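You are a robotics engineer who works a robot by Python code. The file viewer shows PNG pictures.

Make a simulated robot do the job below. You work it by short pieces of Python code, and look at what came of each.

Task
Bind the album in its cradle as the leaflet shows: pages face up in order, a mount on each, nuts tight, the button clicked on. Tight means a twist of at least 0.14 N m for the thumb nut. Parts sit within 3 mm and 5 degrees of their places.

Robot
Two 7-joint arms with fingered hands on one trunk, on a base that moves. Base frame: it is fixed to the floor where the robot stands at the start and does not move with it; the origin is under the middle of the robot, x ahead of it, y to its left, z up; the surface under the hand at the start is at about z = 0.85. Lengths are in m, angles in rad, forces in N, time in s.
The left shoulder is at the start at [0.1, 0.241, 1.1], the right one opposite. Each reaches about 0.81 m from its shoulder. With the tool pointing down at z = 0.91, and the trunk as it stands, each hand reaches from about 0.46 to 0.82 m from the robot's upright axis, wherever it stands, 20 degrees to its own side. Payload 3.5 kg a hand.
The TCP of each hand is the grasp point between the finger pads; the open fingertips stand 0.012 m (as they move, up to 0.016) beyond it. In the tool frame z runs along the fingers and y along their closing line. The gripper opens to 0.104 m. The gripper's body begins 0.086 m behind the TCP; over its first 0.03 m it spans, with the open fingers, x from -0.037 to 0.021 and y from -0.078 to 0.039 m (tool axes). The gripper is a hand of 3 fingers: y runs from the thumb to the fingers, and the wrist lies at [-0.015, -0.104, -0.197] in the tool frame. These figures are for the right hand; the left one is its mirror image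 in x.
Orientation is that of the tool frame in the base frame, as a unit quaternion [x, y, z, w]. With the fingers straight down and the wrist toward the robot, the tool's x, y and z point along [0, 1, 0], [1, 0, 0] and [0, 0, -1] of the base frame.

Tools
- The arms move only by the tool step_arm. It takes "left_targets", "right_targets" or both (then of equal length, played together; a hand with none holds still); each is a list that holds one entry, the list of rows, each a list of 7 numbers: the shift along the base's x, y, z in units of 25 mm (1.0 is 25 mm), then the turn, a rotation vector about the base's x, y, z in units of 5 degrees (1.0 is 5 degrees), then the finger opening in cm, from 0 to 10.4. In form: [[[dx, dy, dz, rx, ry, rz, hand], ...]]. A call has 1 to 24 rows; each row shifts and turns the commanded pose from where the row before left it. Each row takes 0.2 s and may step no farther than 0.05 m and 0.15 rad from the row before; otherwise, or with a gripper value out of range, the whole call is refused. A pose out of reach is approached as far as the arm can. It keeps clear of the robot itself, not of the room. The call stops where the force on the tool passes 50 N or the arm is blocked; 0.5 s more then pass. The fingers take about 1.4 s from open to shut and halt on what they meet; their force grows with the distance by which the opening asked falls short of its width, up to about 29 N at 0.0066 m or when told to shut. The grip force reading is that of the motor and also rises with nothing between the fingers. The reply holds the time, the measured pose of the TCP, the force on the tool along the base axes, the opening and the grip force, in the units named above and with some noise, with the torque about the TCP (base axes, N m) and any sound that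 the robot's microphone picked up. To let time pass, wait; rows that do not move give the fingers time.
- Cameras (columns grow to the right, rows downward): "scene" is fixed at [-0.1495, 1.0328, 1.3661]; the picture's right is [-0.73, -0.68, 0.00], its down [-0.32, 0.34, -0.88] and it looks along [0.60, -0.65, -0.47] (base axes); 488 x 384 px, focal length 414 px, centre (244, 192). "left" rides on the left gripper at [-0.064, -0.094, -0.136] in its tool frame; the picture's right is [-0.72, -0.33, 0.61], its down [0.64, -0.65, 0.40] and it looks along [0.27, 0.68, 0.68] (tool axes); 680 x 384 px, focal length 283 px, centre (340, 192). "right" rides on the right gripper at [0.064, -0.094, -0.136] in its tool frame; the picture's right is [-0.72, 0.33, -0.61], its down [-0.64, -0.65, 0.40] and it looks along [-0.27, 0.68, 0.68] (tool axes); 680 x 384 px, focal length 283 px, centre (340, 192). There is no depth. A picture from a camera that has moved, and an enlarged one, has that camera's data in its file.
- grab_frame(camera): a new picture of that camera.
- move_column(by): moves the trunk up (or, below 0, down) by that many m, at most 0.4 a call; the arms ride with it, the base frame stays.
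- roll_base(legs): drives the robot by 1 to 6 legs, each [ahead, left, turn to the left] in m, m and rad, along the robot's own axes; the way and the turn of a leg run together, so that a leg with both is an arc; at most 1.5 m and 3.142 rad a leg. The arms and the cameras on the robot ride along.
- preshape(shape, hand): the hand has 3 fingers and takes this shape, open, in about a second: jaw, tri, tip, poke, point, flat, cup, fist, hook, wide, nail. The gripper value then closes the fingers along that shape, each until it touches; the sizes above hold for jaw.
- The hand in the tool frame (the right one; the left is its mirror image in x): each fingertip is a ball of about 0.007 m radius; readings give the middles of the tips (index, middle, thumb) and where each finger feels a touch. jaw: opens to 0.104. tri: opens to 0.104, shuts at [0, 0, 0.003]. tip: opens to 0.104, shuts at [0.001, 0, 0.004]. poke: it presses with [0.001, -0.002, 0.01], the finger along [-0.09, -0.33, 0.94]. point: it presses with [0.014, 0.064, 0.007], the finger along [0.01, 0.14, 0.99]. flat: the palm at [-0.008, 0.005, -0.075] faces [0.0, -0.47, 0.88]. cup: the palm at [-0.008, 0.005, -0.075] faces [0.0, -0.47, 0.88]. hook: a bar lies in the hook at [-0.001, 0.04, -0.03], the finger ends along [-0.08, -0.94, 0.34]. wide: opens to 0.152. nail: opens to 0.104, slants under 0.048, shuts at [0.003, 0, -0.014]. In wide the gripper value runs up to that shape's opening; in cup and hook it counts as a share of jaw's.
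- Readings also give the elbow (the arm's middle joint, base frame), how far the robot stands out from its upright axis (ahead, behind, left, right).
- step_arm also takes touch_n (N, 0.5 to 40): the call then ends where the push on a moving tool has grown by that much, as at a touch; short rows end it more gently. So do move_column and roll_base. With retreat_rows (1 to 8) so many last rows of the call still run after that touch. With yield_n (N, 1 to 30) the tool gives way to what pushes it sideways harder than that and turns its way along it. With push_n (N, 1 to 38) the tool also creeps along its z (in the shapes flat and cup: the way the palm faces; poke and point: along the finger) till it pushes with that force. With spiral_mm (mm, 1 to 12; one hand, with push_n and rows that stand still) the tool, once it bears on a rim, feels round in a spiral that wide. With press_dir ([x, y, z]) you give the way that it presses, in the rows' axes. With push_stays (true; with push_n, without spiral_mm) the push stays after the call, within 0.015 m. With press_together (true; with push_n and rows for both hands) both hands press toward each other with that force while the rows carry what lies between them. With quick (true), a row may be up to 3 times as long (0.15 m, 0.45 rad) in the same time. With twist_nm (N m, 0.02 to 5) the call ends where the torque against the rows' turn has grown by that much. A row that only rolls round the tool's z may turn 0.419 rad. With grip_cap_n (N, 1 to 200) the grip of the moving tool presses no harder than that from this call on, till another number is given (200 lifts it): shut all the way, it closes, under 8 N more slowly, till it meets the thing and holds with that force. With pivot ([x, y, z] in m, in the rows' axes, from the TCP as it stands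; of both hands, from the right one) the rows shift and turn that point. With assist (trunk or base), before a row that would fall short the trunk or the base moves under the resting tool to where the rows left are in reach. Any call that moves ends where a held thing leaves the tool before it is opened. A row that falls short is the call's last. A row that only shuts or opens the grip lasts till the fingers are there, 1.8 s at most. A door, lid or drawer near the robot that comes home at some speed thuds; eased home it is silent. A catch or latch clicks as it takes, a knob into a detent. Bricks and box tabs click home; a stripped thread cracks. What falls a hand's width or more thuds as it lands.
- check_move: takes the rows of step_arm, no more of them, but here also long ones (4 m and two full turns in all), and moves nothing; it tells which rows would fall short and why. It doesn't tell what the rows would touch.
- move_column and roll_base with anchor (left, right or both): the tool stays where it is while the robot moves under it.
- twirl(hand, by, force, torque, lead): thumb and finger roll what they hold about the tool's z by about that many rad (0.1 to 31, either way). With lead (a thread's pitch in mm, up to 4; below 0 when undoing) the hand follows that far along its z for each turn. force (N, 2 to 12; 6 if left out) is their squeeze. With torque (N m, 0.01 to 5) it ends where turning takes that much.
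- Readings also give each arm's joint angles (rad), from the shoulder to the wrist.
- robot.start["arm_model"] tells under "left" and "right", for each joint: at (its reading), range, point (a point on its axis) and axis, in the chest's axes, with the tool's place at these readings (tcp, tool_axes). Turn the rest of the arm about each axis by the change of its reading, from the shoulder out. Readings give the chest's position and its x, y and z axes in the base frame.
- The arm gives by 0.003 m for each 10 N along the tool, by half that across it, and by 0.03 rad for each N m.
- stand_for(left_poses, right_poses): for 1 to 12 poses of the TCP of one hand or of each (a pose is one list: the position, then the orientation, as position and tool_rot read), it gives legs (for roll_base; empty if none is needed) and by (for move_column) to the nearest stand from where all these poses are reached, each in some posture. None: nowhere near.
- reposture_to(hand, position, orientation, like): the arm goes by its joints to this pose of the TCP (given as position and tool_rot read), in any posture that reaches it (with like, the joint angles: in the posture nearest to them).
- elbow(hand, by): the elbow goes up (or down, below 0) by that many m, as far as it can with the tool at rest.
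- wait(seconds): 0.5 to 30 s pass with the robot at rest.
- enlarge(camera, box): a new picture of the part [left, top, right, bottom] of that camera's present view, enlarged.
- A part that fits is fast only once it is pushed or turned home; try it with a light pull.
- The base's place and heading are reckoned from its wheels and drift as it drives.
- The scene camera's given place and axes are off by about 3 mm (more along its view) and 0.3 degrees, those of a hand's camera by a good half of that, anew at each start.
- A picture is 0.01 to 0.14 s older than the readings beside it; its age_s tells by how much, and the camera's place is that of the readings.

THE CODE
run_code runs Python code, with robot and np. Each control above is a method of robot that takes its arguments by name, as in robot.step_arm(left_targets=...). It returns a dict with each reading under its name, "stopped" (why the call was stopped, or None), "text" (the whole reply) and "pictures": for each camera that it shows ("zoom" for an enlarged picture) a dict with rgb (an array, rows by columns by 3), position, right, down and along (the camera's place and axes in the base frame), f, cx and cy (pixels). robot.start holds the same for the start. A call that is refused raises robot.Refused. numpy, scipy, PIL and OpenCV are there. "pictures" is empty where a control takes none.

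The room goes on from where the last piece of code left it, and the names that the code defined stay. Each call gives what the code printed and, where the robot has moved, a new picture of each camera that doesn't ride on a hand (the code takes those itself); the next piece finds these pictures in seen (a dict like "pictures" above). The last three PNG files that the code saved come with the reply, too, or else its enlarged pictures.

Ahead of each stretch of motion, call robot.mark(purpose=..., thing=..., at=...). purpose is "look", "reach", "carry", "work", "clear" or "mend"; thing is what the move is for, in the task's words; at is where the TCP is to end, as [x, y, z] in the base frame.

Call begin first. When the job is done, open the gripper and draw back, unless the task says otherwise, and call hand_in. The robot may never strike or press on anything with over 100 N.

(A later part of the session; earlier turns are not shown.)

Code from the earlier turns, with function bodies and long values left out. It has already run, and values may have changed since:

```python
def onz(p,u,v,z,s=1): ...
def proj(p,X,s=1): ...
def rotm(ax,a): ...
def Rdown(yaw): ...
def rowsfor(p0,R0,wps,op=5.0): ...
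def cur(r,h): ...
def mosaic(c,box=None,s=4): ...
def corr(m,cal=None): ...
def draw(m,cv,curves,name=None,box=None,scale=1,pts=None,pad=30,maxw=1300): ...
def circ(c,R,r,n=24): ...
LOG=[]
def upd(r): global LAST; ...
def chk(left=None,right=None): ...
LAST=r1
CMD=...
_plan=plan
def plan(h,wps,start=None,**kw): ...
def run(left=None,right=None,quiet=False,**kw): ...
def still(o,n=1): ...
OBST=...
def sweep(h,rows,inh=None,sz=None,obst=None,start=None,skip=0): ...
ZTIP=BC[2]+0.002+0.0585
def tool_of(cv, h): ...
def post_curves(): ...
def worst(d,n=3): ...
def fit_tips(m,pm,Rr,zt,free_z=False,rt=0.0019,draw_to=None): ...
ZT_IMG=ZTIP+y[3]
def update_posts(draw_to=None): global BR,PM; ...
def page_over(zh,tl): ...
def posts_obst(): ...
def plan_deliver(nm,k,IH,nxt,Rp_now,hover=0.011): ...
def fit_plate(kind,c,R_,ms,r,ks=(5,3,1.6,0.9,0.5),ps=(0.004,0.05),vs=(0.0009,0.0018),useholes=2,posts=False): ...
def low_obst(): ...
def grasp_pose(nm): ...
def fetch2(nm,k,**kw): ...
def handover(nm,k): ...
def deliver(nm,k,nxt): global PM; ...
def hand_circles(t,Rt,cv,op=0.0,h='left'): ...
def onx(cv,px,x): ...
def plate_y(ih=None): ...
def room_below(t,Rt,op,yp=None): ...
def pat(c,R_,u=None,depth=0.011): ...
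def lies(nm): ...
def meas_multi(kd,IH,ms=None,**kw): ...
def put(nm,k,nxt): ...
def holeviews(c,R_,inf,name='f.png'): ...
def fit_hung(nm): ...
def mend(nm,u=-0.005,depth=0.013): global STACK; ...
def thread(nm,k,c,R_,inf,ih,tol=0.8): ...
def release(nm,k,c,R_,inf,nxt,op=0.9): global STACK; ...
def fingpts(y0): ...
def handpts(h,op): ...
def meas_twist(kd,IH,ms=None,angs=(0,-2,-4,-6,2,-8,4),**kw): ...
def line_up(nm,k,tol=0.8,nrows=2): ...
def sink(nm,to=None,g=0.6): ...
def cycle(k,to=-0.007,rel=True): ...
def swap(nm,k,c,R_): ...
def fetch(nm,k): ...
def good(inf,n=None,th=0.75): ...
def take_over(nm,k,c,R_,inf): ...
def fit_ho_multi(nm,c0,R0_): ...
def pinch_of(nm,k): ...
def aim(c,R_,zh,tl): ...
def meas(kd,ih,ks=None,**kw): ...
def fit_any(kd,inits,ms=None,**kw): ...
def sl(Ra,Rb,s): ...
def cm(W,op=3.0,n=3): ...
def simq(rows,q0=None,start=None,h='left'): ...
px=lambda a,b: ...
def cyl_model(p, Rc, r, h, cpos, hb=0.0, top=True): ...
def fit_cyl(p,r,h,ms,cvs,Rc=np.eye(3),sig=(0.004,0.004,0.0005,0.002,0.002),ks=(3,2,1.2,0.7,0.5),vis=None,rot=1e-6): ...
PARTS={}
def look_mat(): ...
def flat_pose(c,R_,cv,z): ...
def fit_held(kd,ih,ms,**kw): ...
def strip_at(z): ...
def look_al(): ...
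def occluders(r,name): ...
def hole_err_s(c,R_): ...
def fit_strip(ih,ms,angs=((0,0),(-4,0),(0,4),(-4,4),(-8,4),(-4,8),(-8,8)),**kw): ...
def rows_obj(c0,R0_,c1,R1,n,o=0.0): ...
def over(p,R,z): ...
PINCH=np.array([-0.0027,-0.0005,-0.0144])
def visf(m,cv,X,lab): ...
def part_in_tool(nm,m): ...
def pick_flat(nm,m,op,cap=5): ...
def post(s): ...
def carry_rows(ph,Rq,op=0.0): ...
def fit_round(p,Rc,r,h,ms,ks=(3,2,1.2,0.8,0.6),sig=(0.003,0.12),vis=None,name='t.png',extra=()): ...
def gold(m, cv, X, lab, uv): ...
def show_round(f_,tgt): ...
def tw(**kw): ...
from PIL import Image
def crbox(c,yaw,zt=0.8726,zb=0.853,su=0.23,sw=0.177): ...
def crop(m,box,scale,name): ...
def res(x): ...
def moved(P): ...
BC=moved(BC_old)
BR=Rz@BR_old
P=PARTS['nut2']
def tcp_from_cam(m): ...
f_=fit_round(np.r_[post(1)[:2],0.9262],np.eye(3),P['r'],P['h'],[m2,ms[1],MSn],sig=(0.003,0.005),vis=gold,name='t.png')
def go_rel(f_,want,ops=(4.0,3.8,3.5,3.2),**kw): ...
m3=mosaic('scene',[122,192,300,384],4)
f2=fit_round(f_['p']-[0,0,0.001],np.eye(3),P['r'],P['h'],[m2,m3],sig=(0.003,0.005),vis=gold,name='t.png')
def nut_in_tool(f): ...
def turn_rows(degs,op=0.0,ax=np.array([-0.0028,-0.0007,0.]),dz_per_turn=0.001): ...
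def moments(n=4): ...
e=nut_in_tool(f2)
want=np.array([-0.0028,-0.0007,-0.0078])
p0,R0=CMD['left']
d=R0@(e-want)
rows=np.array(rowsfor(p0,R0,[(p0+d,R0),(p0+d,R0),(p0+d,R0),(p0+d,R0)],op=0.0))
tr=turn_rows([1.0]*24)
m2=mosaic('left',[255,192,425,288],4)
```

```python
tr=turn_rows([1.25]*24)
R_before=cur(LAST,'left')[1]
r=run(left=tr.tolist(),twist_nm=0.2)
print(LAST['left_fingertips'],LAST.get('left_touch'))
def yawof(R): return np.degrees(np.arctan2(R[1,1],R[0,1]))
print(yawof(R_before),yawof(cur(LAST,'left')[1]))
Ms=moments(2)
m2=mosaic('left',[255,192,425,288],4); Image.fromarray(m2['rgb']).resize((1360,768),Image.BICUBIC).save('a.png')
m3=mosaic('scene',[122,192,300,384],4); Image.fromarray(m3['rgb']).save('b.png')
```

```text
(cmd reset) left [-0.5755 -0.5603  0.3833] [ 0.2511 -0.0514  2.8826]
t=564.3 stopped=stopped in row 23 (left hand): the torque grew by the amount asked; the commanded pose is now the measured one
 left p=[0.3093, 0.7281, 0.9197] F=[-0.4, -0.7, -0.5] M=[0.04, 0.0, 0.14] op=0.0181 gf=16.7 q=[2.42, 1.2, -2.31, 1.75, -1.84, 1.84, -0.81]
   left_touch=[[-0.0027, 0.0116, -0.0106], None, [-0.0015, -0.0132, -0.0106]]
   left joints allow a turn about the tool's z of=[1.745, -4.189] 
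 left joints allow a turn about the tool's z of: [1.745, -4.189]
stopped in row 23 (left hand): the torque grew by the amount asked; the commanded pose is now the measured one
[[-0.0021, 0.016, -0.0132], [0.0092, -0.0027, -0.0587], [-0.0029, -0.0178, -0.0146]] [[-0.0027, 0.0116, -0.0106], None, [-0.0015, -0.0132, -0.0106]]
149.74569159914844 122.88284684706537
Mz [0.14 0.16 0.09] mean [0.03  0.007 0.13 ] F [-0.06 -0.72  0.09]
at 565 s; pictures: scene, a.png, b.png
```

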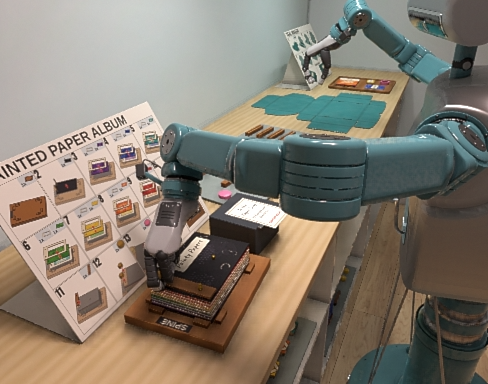

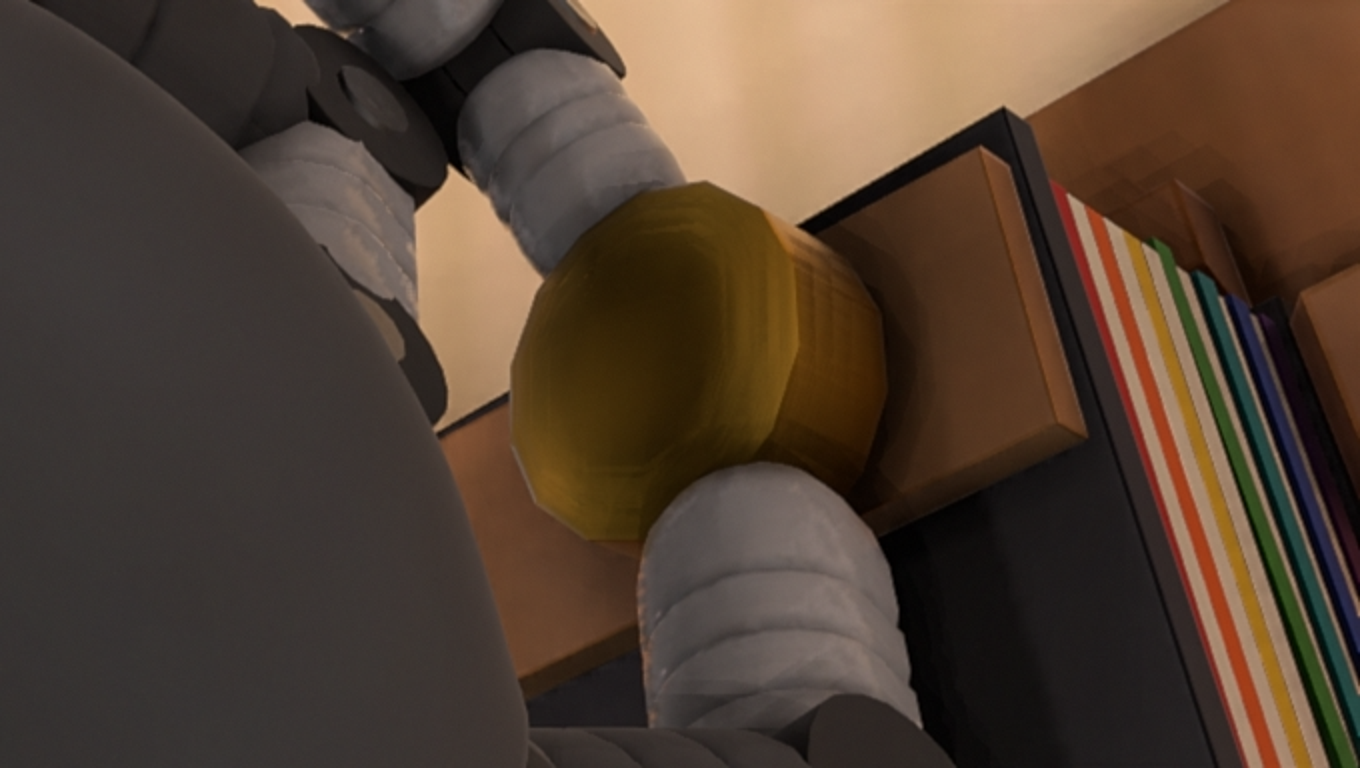

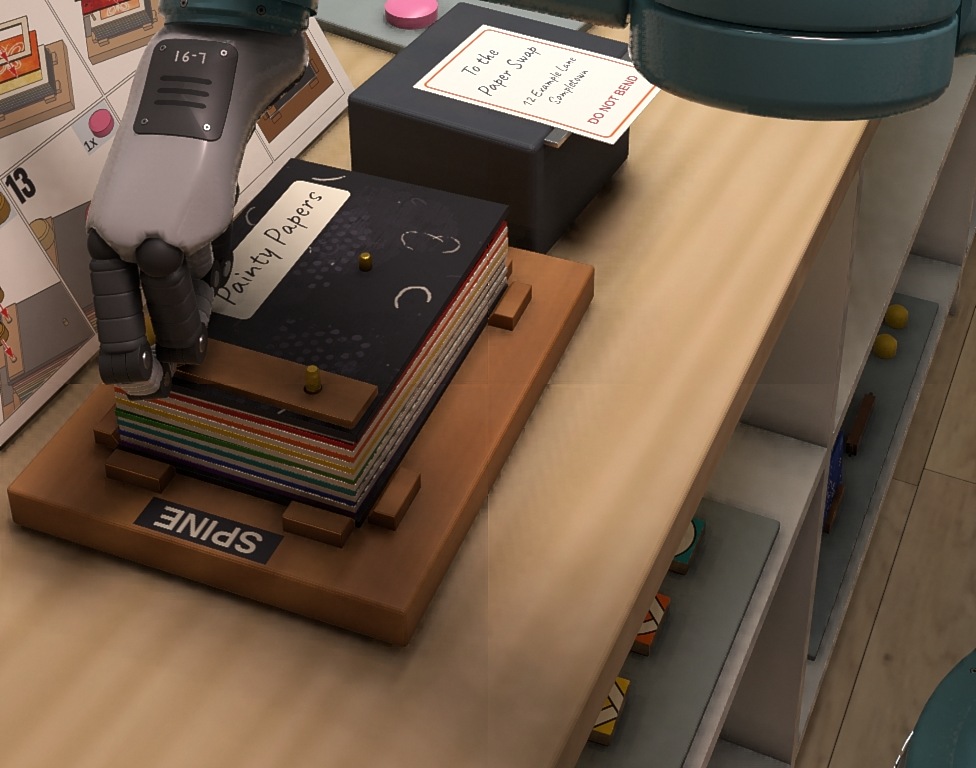

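```python
A0=m2
tr=turn_rows([1.0]*16)
R_before=cur(LAST,'left')[1]
r=run(left=tr.tolist(),twist_nm=0.09,grip_cap_n=22)
print(LAST['left_fingertips'],LAST.get('left_touch'))
print(yawof(R_before),yawof(cur(LAST,'left')[1]))
Ms=moments(3)
m2=mosaic('left',[255,192,425,288],4); Image.fromarray(m2['rgb']).resize((1360,768),Image.BICUBIC).save('a.png')
m3=mosaic('scene',[122,192,300,384],4); Image.fromarray(m3['rgb']).save('b.png')
```

```text
(cmd reset) left [ 0.2512 -0.689   0.0444] [ 0.1777  0.378  14.4425]
t=566.5 stopped=stopped in row 3 (left hand): the torque grew by the amount asked; the commanded pose is now the measured one
 left p=[0.3094, 0.7282, 0.9197] F=[0.6, -0.2, 0.7] M=[0.01, 0.0, 0.15] op=0.0181 gf=22.2 q=[2.42, 1.2, -2.31, 1.76, -1.86, 1.84, -0.83]
   left_touch=[[-0.0013, 0.0115, -0.0102], None, [-0.0011, -0.0136, -0.0102]]
   left joints allow a turn about the tool's z of=[1.745, -4.189] 
 left joints allow a turn about the tool's z of: [1.745, -4.189]
stopped in row 3 (left hand): the torque grew by the amount asked; the commanded pose is now the measured one
[[-0.0021, 0.016, -0.0132], [0.0092, -0.0027, -0.0587], [-0.0029, -0.0178, -0.0146]] [[-0.0013, 0.0115, -0.0102], None, [-0.0011, -0.0136, -0.0102]]
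123.10230477618157 121.32378713166567
Mz [0.15 0.16 0.12 0.18] mean [0.025 0.002 0.152] F [ 0.42 -0.03 -0.01]
at 568 s; pictures: scene, a.png, b.png
```

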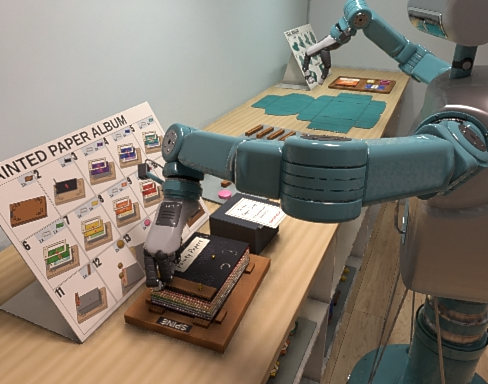

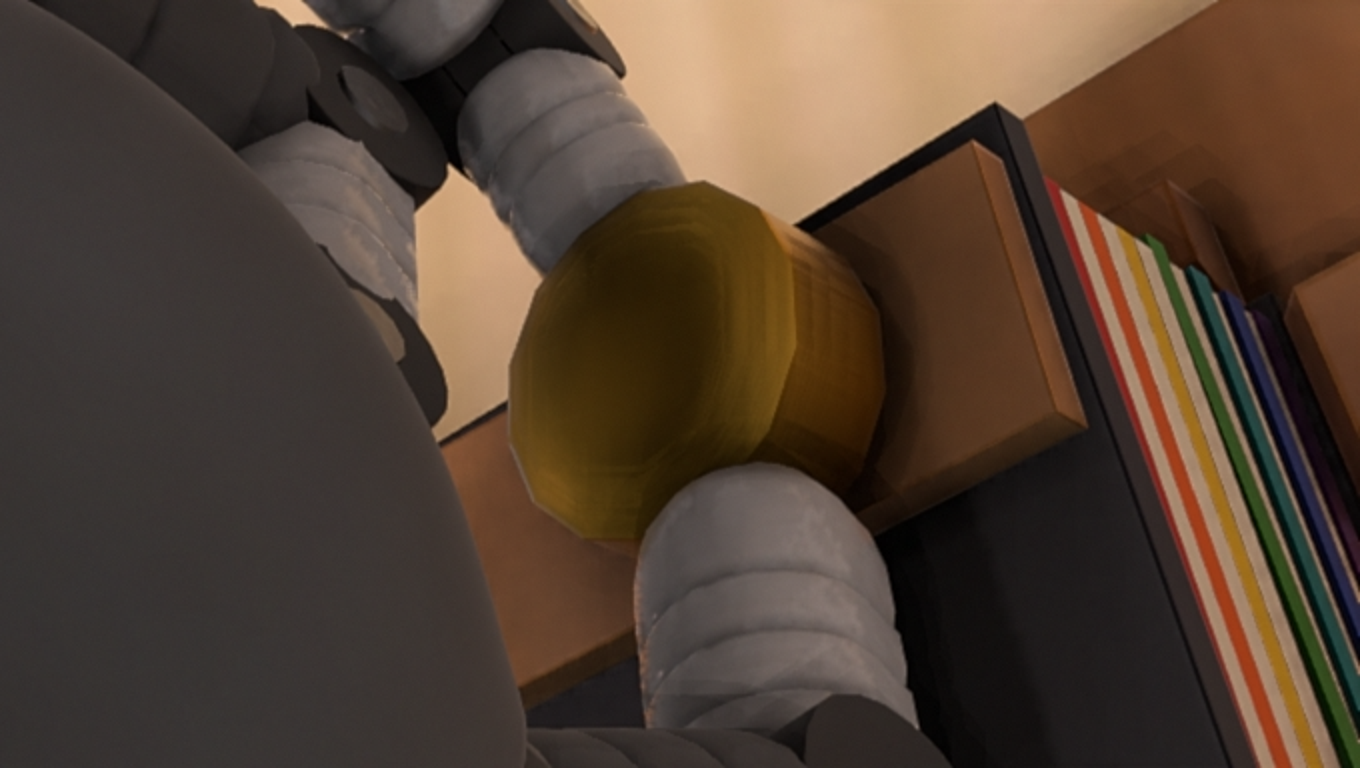

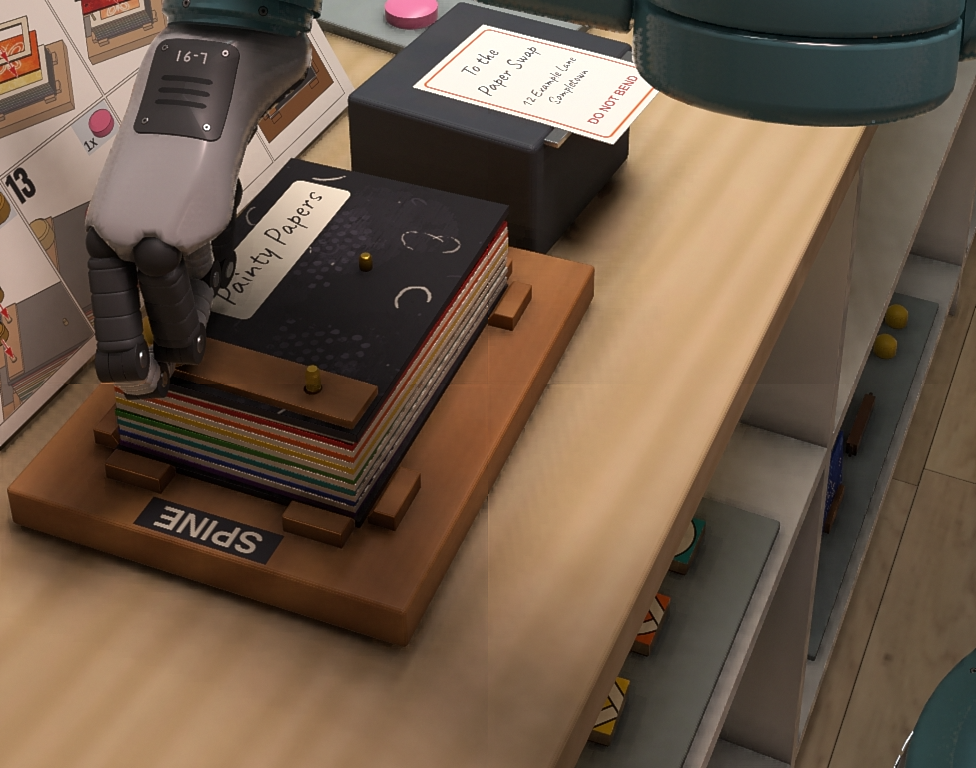

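```python
tr=turn_rows([1.25]*8)
R_before=cur(LAST,'left')[1]
r=run(left=tr.tolist(),twist_nm=0.18)
print(LAST['left_fingertips'],LAST.get('left_touch'))
print(yawof(R_before),yawof(cur(LAST,'left')[1]))
Ms=moments(3)
m2=mosaic('left',[255,192,425,288],4); Image.fromarray(m2['rgb']).resize((1360,768),Image.BICUBIC).save('a.png')
m3=mosaic('scene',[122,192,300,384],4); Image.fromarray(m3['rgb']).save('b.png')
```

```text
err left [-0.2 -0.1 -0.1] [ 0.13 -0.17  0.35]
t=570.7 stopped=None
 left p=[0.3091, 0.7286, 0.9196] F=[-1.9, -2.1, 1.8] M=[0.01, -0.04, 0.29] op=0.0181 gf=22.2 q=[2.41, 1.28, -2.27, 1.84, -1.97, 1.82, -0.97]
   left_touch=[[-0.0038, 0.0116, -0.0104], None, [-0.0013, -0.0127, -0.0104]]
   left joints allow a turn about the tool's z of=[1.571, -4.363] 
 left joints allow a turn about the tool's z of: [1.571, -4.363]
[[-0.0021, 0.016, -0.0132], [0.0092, -0.0027, -0.0587], [-0.0029, -0.0178, -0.0146]] [[-0.0038, 0.0116, -0.0104], None, [-0.0013, -0.0127, -0.0104]]
121.32378713166567 111.67635014193876
Mz [0.29 0.26 0.29 0.28] mean [ 0.028 -0.005  0.28 ] F [-2.84 -2.1   1.85]
at 572 s; pictures: scene, a.png, b.png
```

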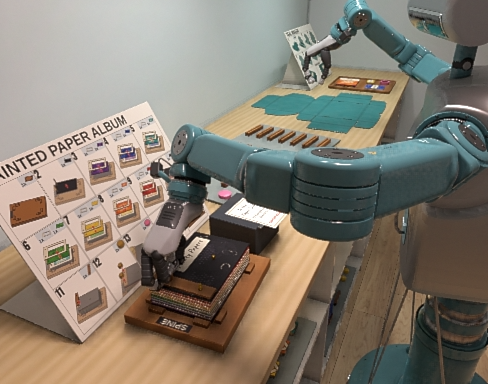

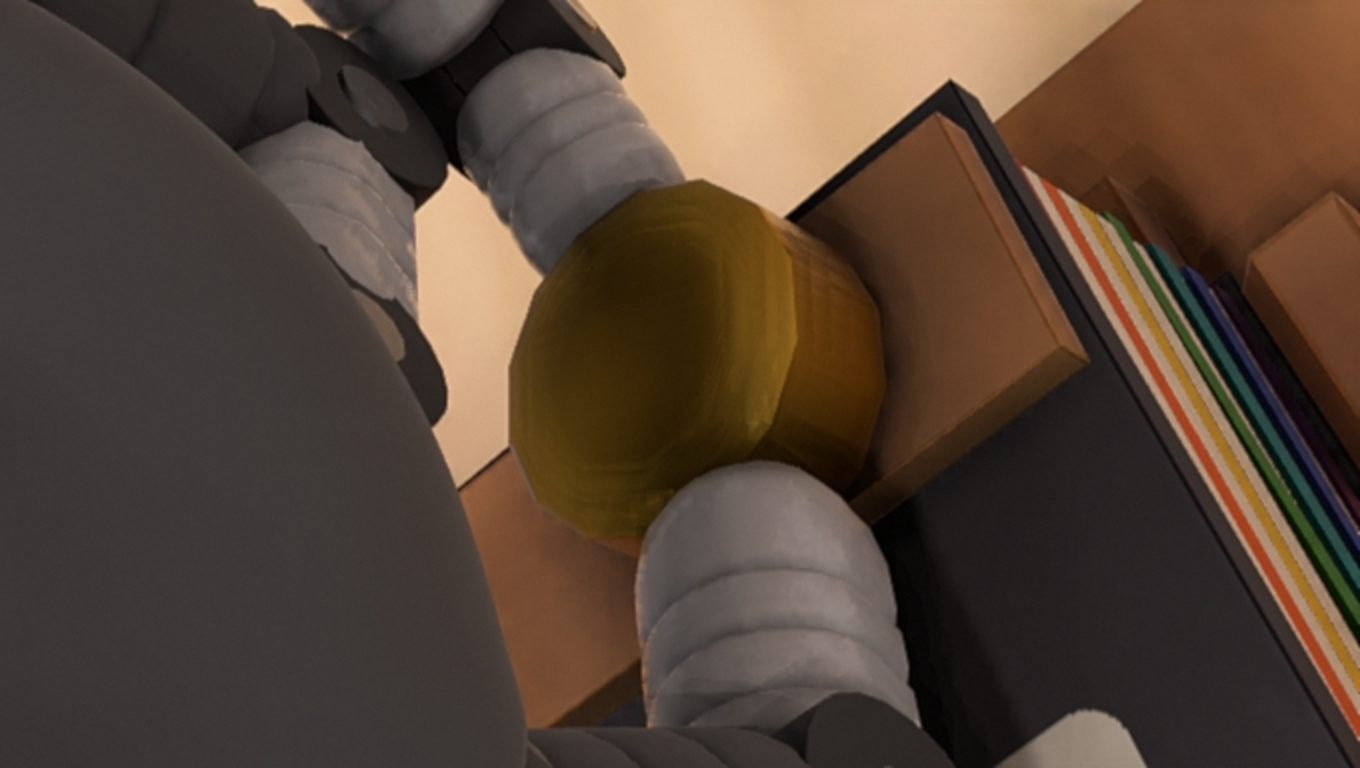

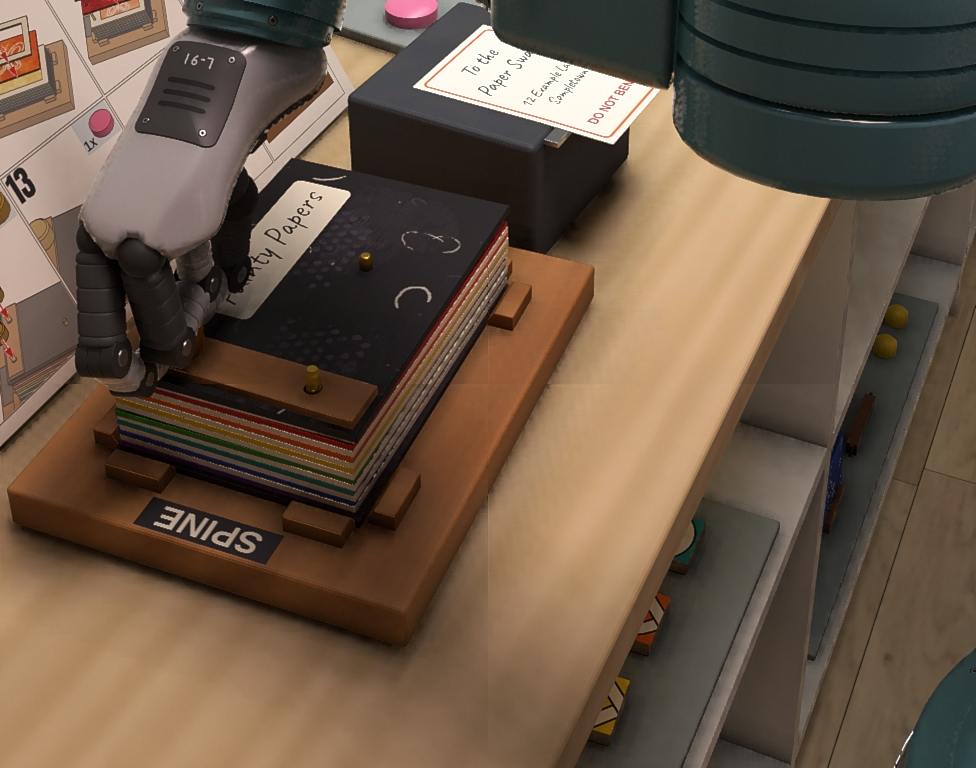

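```python
for t in LOG[-16:]:
    t=t['text'] if isinstance(t,dict) else t
    for l in t.split('\n'):
        if 'sound' in l or 'crack' in l or 'heard' in l or 'mic' in l: print(l)
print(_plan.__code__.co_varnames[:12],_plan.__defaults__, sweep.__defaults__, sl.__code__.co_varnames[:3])
P1=PARTS['nut1']; PB_=PARTS['button']
msn=mosaic('scene',[200,150,270,200],4); cvs_=corr(msn)
draw(msn,cvs_,[circ(P1['p'],np.eye(3),P1['r']),circ(P1['p']+[0,0,P1['h']],np.eye(3),P1['r']),circ(PB_['p'],np.eye(3),PB_['r']),circ(PB_['p']+[0,0,PB_['h']],np.eye(3),PB_['r'])],name='a.png',scale=4)
g=robot.grab_frame(camera='right')['pictures']['right']; Image.fromarray(g['rgb']).resize((1360,768),Image.BICUBIC).save('b.png')
Rp=Rdown(np.radians(55)); ph=np.r_[P1['p'][:2]-(Rp@PINCH)[:2],0.876]
p0,R0=CMD['left']; print(p0,yawof(R0),ph)
wps=[(p0+[0.004,-0.008,0.045],R0,(0.4,0.3)),(np.array([0.4,0.5,0.995]),sl(R0,Rp,0.55),(0.45,0.45)),(ph+[-0.01,0.03,0.09],Rp,(0.3,0.5)),(ph,Rp,(0,0))]
rows=np.array(plan('left',wps,v=(0.018,0.045,0.045,0.022),op=3.6))
print(rows.round(2)); print(chk(left=rows.tolist())); print(worst(sweep('left',rows.tolist(),obst={k:v for k,v in OBST.items() if k in('box','leaflet')}),5))
```

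```text
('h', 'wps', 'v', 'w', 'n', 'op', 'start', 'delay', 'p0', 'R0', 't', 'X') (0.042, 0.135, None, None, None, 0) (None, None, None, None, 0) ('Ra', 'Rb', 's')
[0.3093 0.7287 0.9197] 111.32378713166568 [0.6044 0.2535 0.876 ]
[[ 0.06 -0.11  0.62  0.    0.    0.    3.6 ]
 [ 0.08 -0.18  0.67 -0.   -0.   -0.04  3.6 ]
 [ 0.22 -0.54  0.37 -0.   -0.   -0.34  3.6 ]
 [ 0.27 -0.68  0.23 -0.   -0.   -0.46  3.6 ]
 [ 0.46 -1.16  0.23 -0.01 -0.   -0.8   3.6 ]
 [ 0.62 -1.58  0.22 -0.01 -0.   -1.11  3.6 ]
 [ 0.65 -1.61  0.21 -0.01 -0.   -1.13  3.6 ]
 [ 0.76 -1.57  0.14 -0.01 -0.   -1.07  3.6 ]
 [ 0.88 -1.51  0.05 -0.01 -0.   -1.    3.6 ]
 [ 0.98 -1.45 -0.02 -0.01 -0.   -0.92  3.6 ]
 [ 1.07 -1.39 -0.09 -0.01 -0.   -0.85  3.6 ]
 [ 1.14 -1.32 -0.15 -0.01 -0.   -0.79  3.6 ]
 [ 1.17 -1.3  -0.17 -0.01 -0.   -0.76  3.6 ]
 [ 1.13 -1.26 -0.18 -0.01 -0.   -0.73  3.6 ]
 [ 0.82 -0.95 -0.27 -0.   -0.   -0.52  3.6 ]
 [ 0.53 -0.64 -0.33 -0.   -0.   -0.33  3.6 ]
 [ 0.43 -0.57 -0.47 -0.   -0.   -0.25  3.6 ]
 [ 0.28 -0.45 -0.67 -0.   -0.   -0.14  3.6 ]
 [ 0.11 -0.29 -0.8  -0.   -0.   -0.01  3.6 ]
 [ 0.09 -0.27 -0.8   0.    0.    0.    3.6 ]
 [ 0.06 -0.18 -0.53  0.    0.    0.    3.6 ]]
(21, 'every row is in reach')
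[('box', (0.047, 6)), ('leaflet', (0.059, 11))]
at 572 s; pictures: scene, a.png, b.png
```

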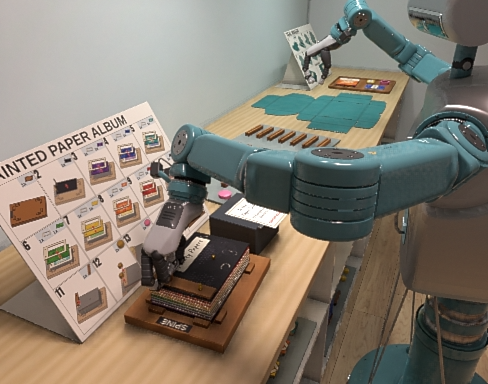

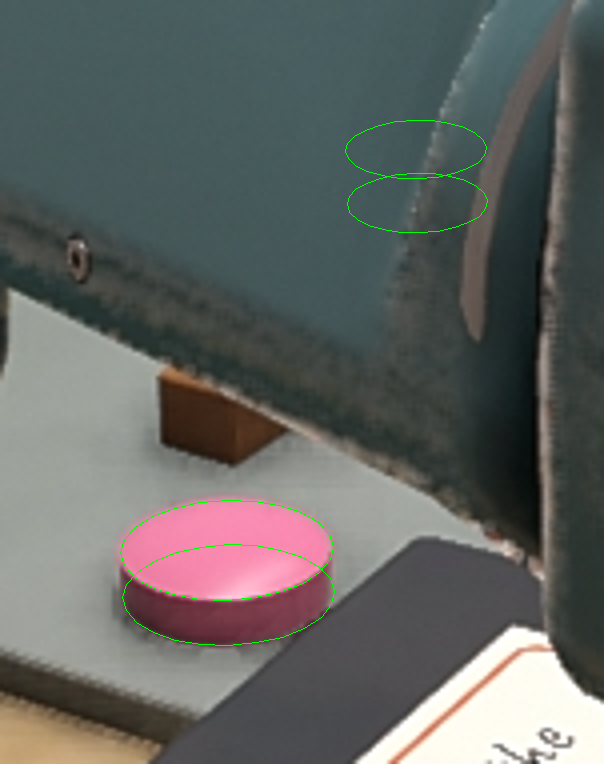

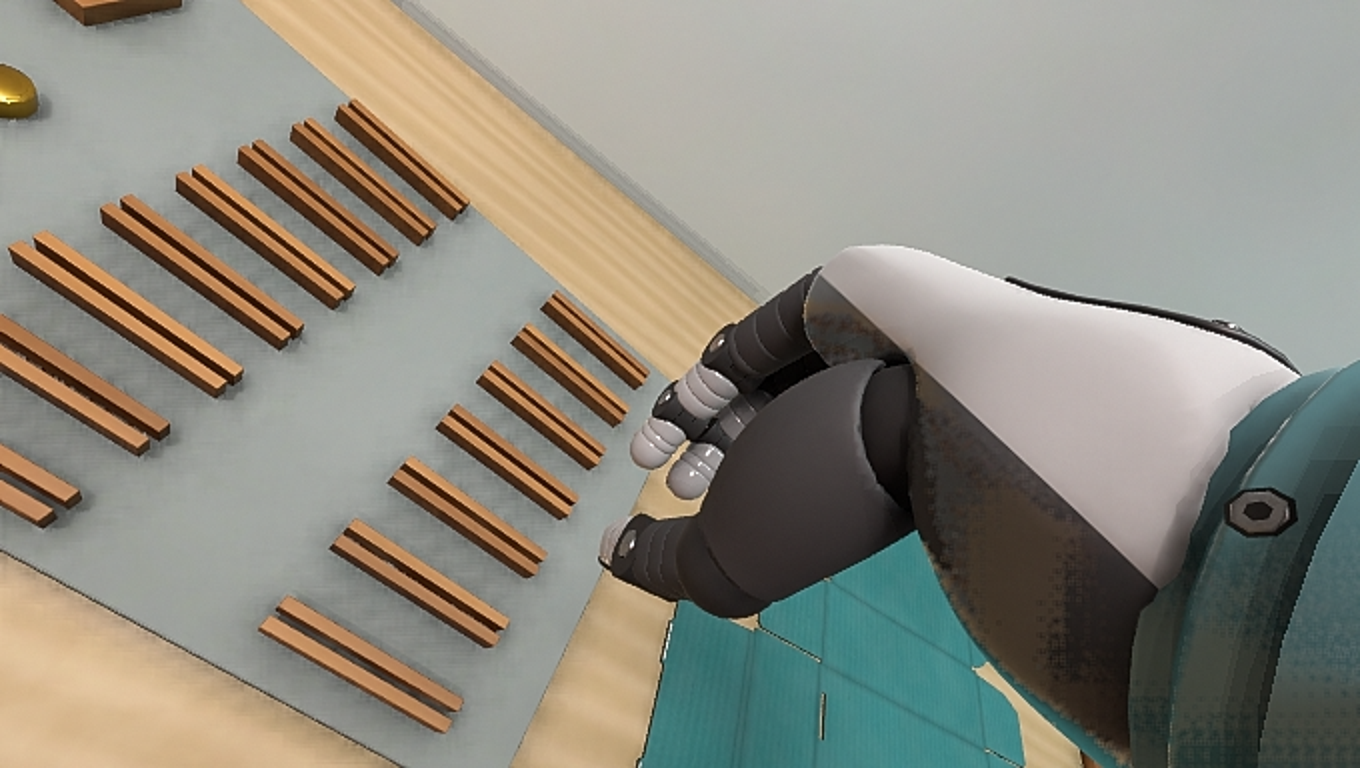

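```python
g['name']='right'; print(proj(corr(g),P1['p']+[0,0,0.005])*2)
robot.mark(purpose='clear',thing='first thumb nut',at=[float(v) for v in p0+[0.004,-0.008,0.045]])
r=run(left=still(3.6,1),quiet=True); print(LAST['left_opening'],LAST.get('left_touch'),LAST['left_moment'])
assert LAST['left_opening']>0.03
robot.mark(purpose='reach',thing='second thumb nut',at=[float(v) for v in ph])
r=run(left=rows.tolist())
mL=mosaic('left',[255,96,510,384],4); Image.fromarray(mL['rgb']).save('b.png')
m3=mosaic('scene',[122,192,300,384],4); Image.fromarray(m3['rgb']).save('c.png')
e=part_in_tool('nut1',mL); print(e)
```

```text
[[ 2.6297 91.2364]]
0.0366 None [0.01, 0.0, 0.02]
  err left [-1.6  0.3 -1. ] [ 0.03  0.11 -0.38]
t=578.4 stopped=None
 left p=[0.6028, 0.2538, 0.875] F=[-0.9, 0.6, 0.3] M=[0.0, -0.02, 0.03] op=0.0366 gf=0.0 q=[1.82, -0.13, -1.74, 1.02, -2.08, 1.63, -1.27]
   left joints allow a turn about the tool's z of=[1.571, -0.349] 
 left joints allow a turn about the tool's z of: [1.571, -0.349]
nut1 moved [-0.5 -0.2 -0. ] (37, 0.78) in tool [-3.1  0.5 14.6]
[-0.0031  0.0005  0.0146]
at 578 s; pictures: scene, b.png, c.png, a.png
```

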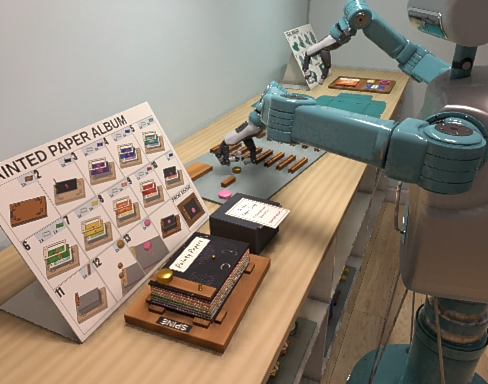

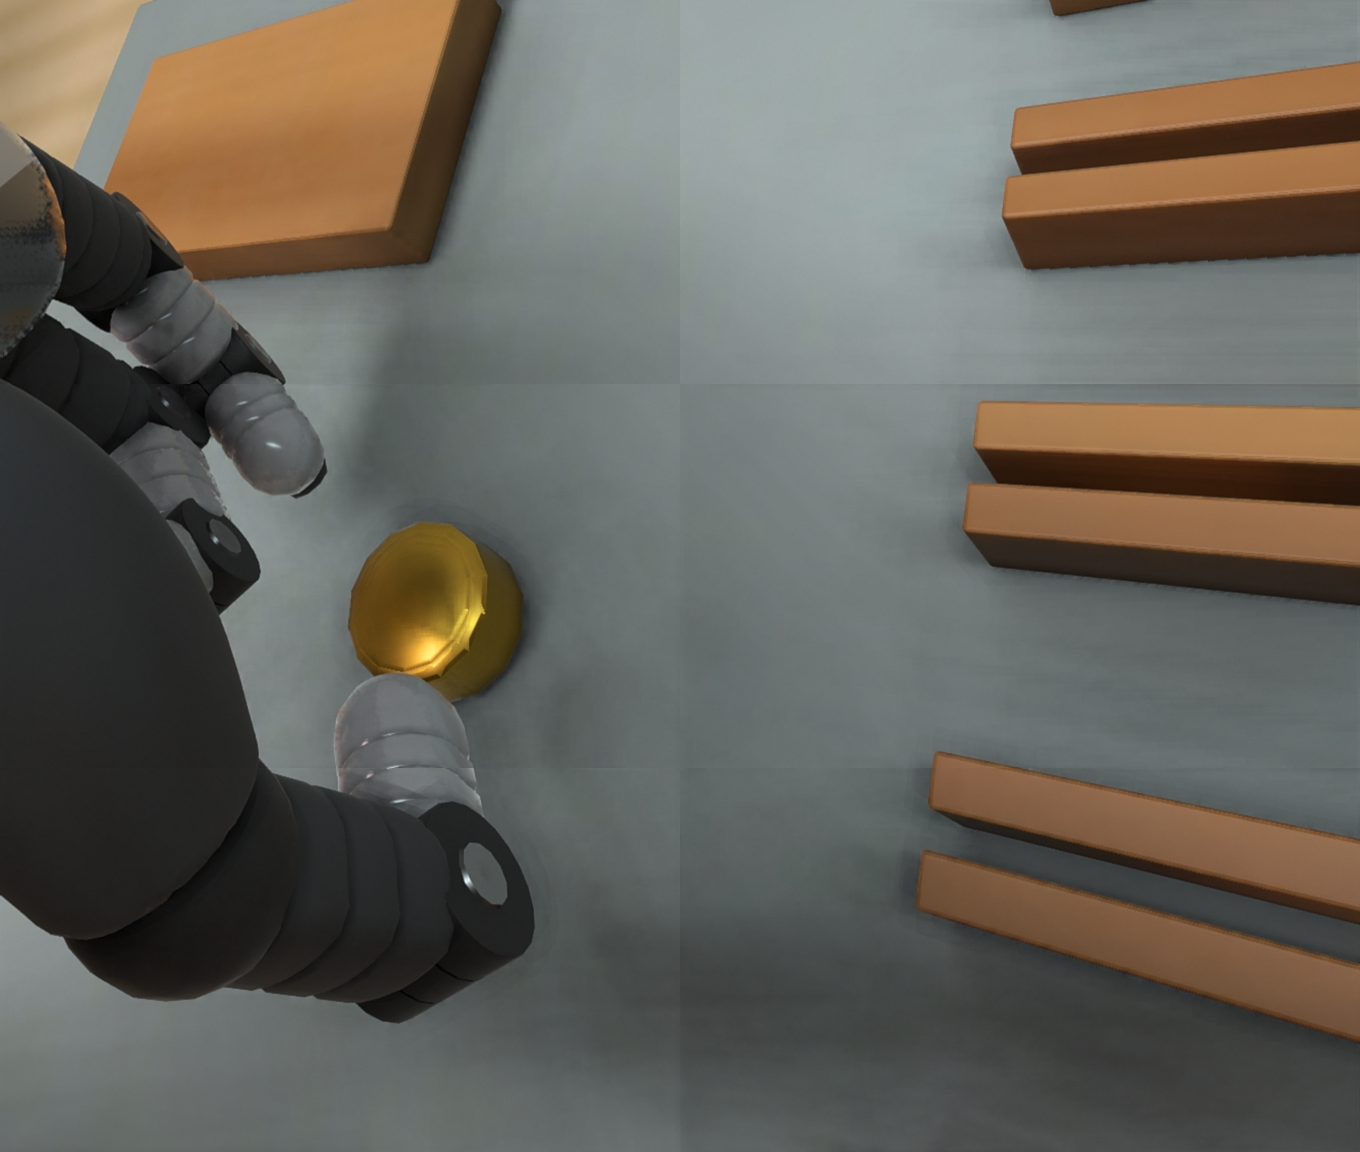

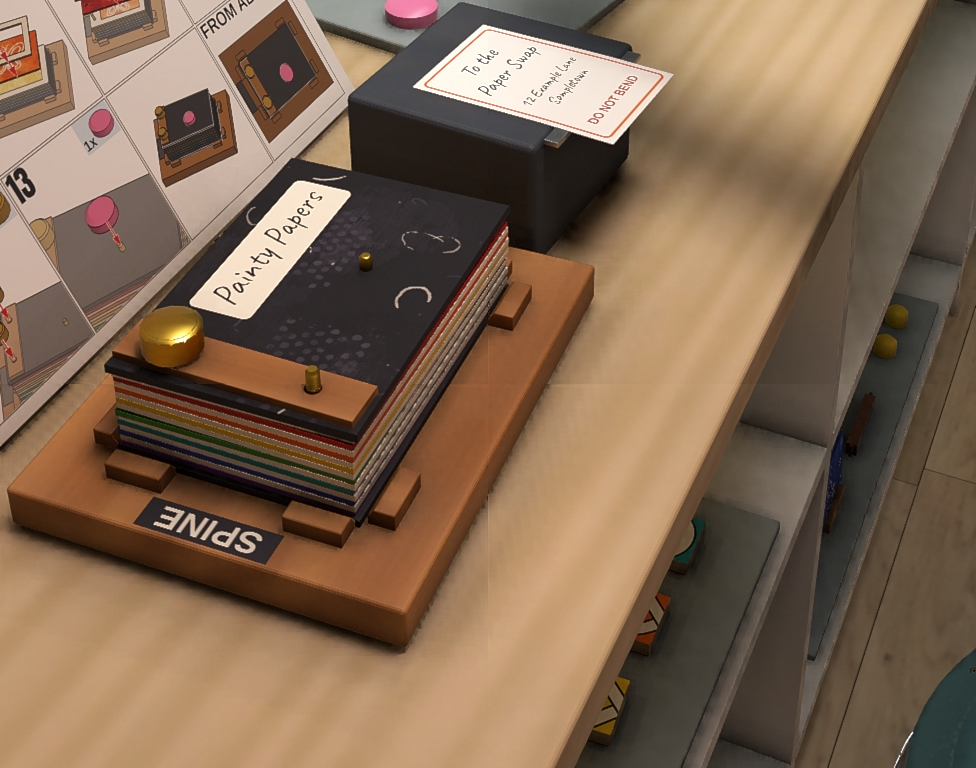

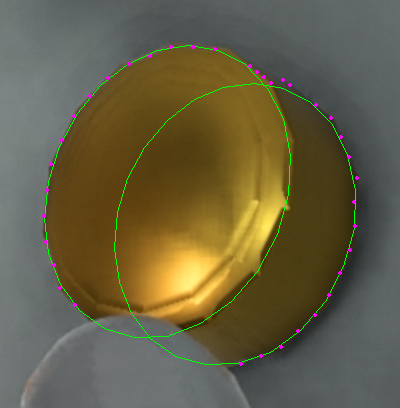

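```python
z=robot.enlarge(camera='scene',box=[143,250,224,314])['pictures']['zoom']; z['name']='scene'
Z6=z; cz=corr(z)
print(z['f'],z['cx'],z['cy'],z['rgb'].shape)
Image.fromarray(z['rgb']).resize((z['rgb'].shape[1]*3,z['rgb'].shape[0]*3),Image.BICUBIC).save('a.png')
fz=fit_round(np.r_[f2['p'][:2],0.9262],np.eye(3),P['r'],P['h'],[m3],sig=(0.003,0.005),vis=gold,name='t.png')
print(fz['p'],fz['inl'])
```

```text
2484.0 607.0 -348.0 (384, 488, 3)
[0.3106 0.7316 0.9272] 0.95
at 578 s; pictures: a.png, t.png
```

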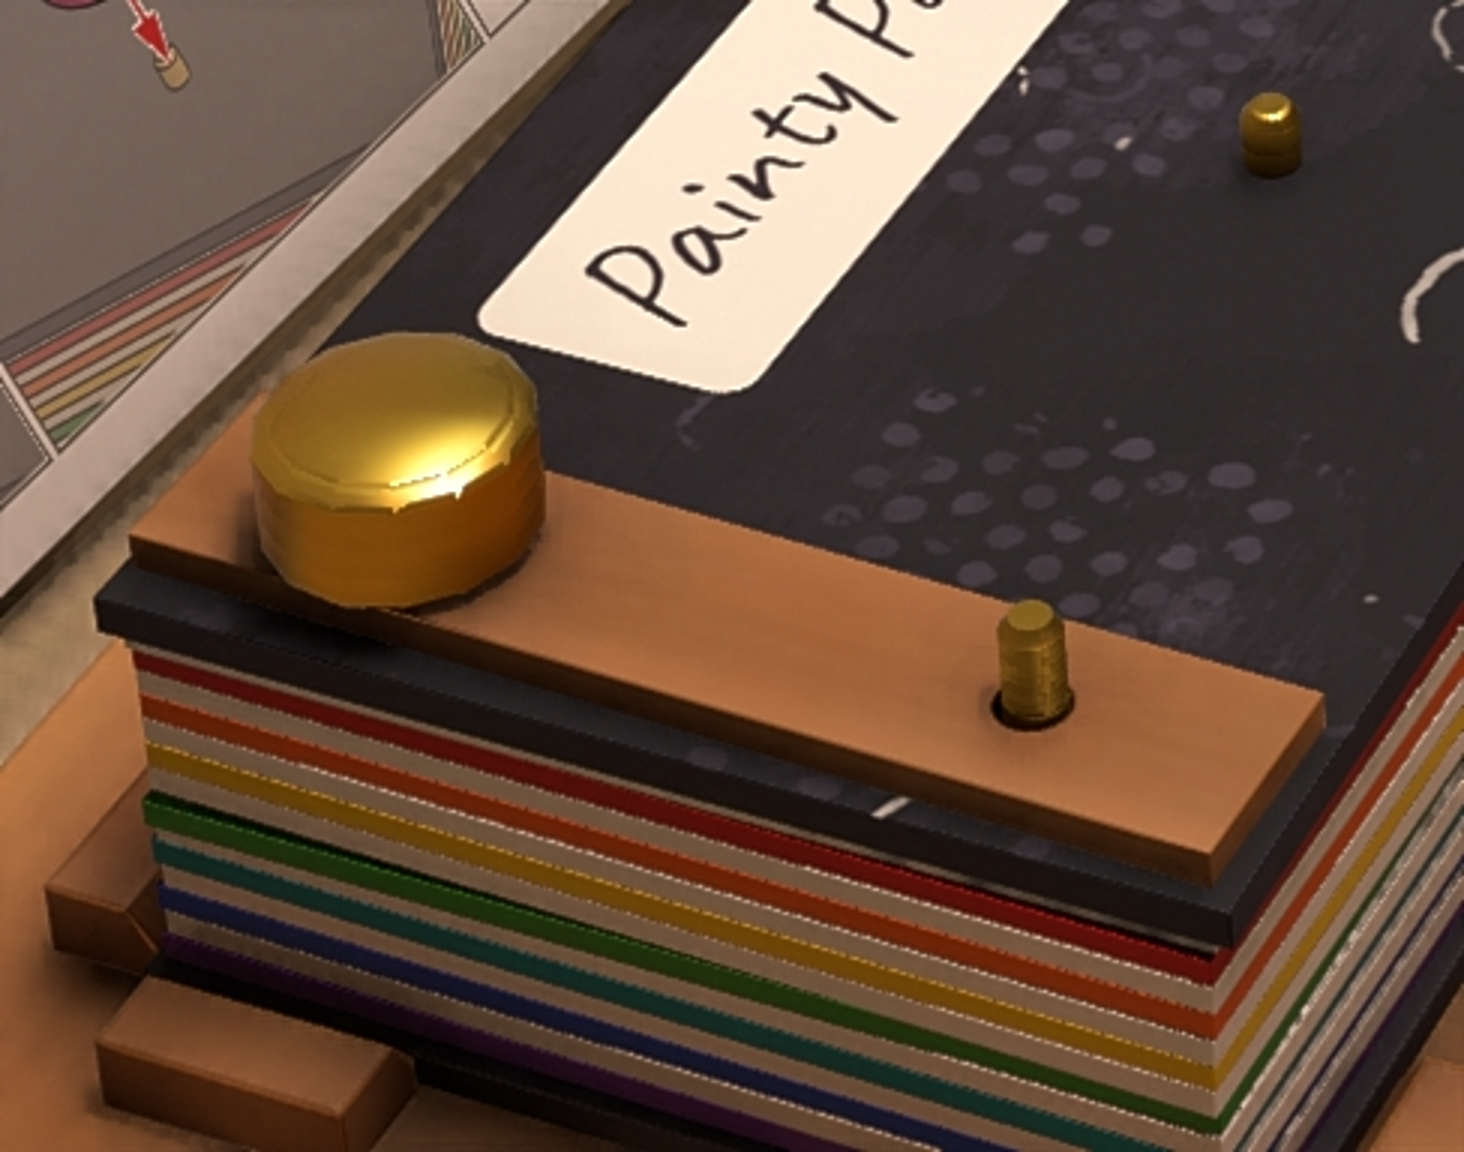

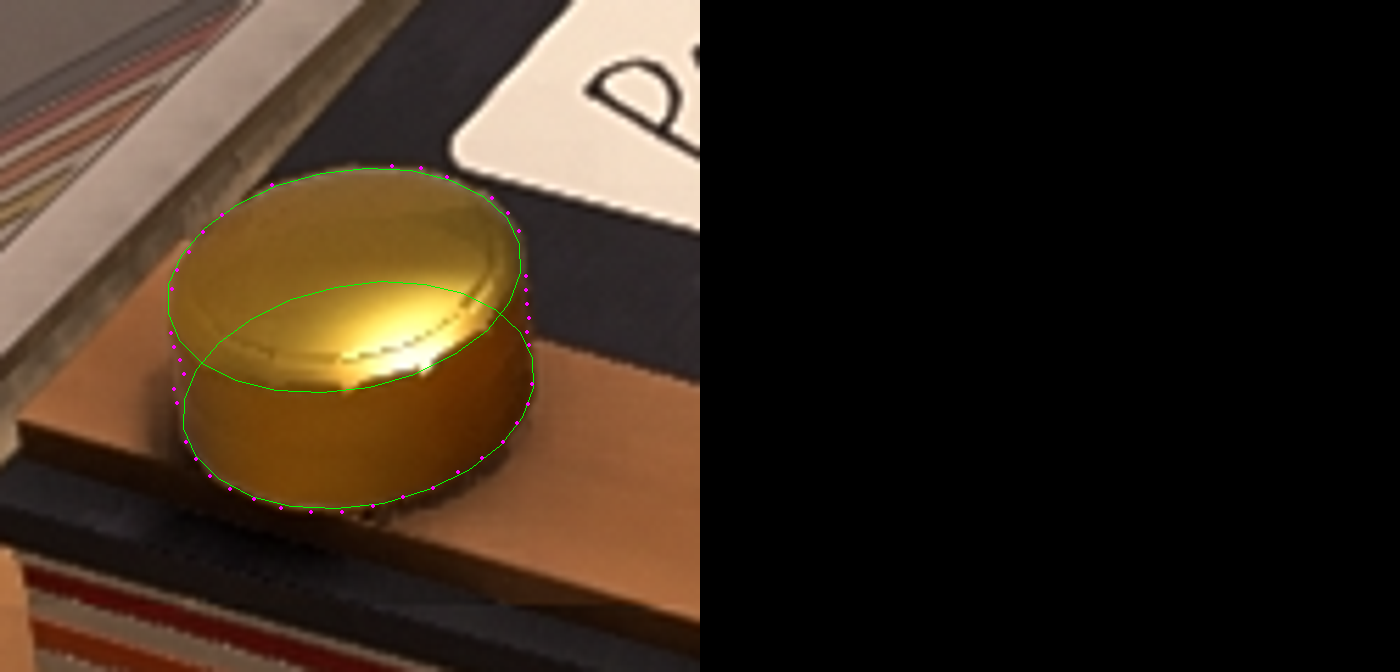

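```python
tipN=onz(cz,1031/3-0.33,616/3-0.33,ZTIP); holeN=onz(cz,1032/3-0.33,708/3-0.33,0.925)
print(tipN,holeN,post(-1), 'far nut',f2['p'], np.linalg.norm(tipN[:2]-f2['p'][:2]))
studb=onz(cz,1272/3-0.33,162/3-0.33,0.922); print('stud base',studb, BR.T@(studb-BC))
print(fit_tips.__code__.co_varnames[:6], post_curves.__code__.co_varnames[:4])
print(ZT_IMG)
robot.mark(purpose='reach',thing='second thumb nut',at=[float(ph[0]),float(ph[1]),0.852])
r=pick_flat('nut1',mL,3.6,cap=7)
print(LAST['left_position'],CMD['left'][0],LAST['left_opening'],LAST['left_finger_force'],LAST.get('left_touch'))
mL=mosaic('left',[255,96,510,384],4); Image.fromarray(mL['rgb']).save('b.png')
```

```text
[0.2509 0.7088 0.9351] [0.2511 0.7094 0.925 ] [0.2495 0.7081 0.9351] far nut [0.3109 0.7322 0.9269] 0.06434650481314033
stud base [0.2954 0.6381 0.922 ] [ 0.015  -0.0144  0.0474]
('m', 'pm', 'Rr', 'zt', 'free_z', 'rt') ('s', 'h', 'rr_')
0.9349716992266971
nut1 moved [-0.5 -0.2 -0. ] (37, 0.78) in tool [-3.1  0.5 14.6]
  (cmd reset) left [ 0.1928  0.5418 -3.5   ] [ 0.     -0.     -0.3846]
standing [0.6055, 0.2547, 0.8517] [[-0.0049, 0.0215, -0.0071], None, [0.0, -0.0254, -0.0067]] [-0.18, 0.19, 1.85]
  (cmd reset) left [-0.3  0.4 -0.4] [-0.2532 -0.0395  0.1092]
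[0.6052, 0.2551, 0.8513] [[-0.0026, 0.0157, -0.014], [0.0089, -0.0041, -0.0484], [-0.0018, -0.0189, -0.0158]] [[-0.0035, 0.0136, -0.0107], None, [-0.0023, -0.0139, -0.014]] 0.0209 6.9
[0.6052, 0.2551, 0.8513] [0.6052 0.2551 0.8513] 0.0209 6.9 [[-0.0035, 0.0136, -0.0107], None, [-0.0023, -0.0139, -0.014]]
at 582 s; pictures: scene, a.png, b.png
```

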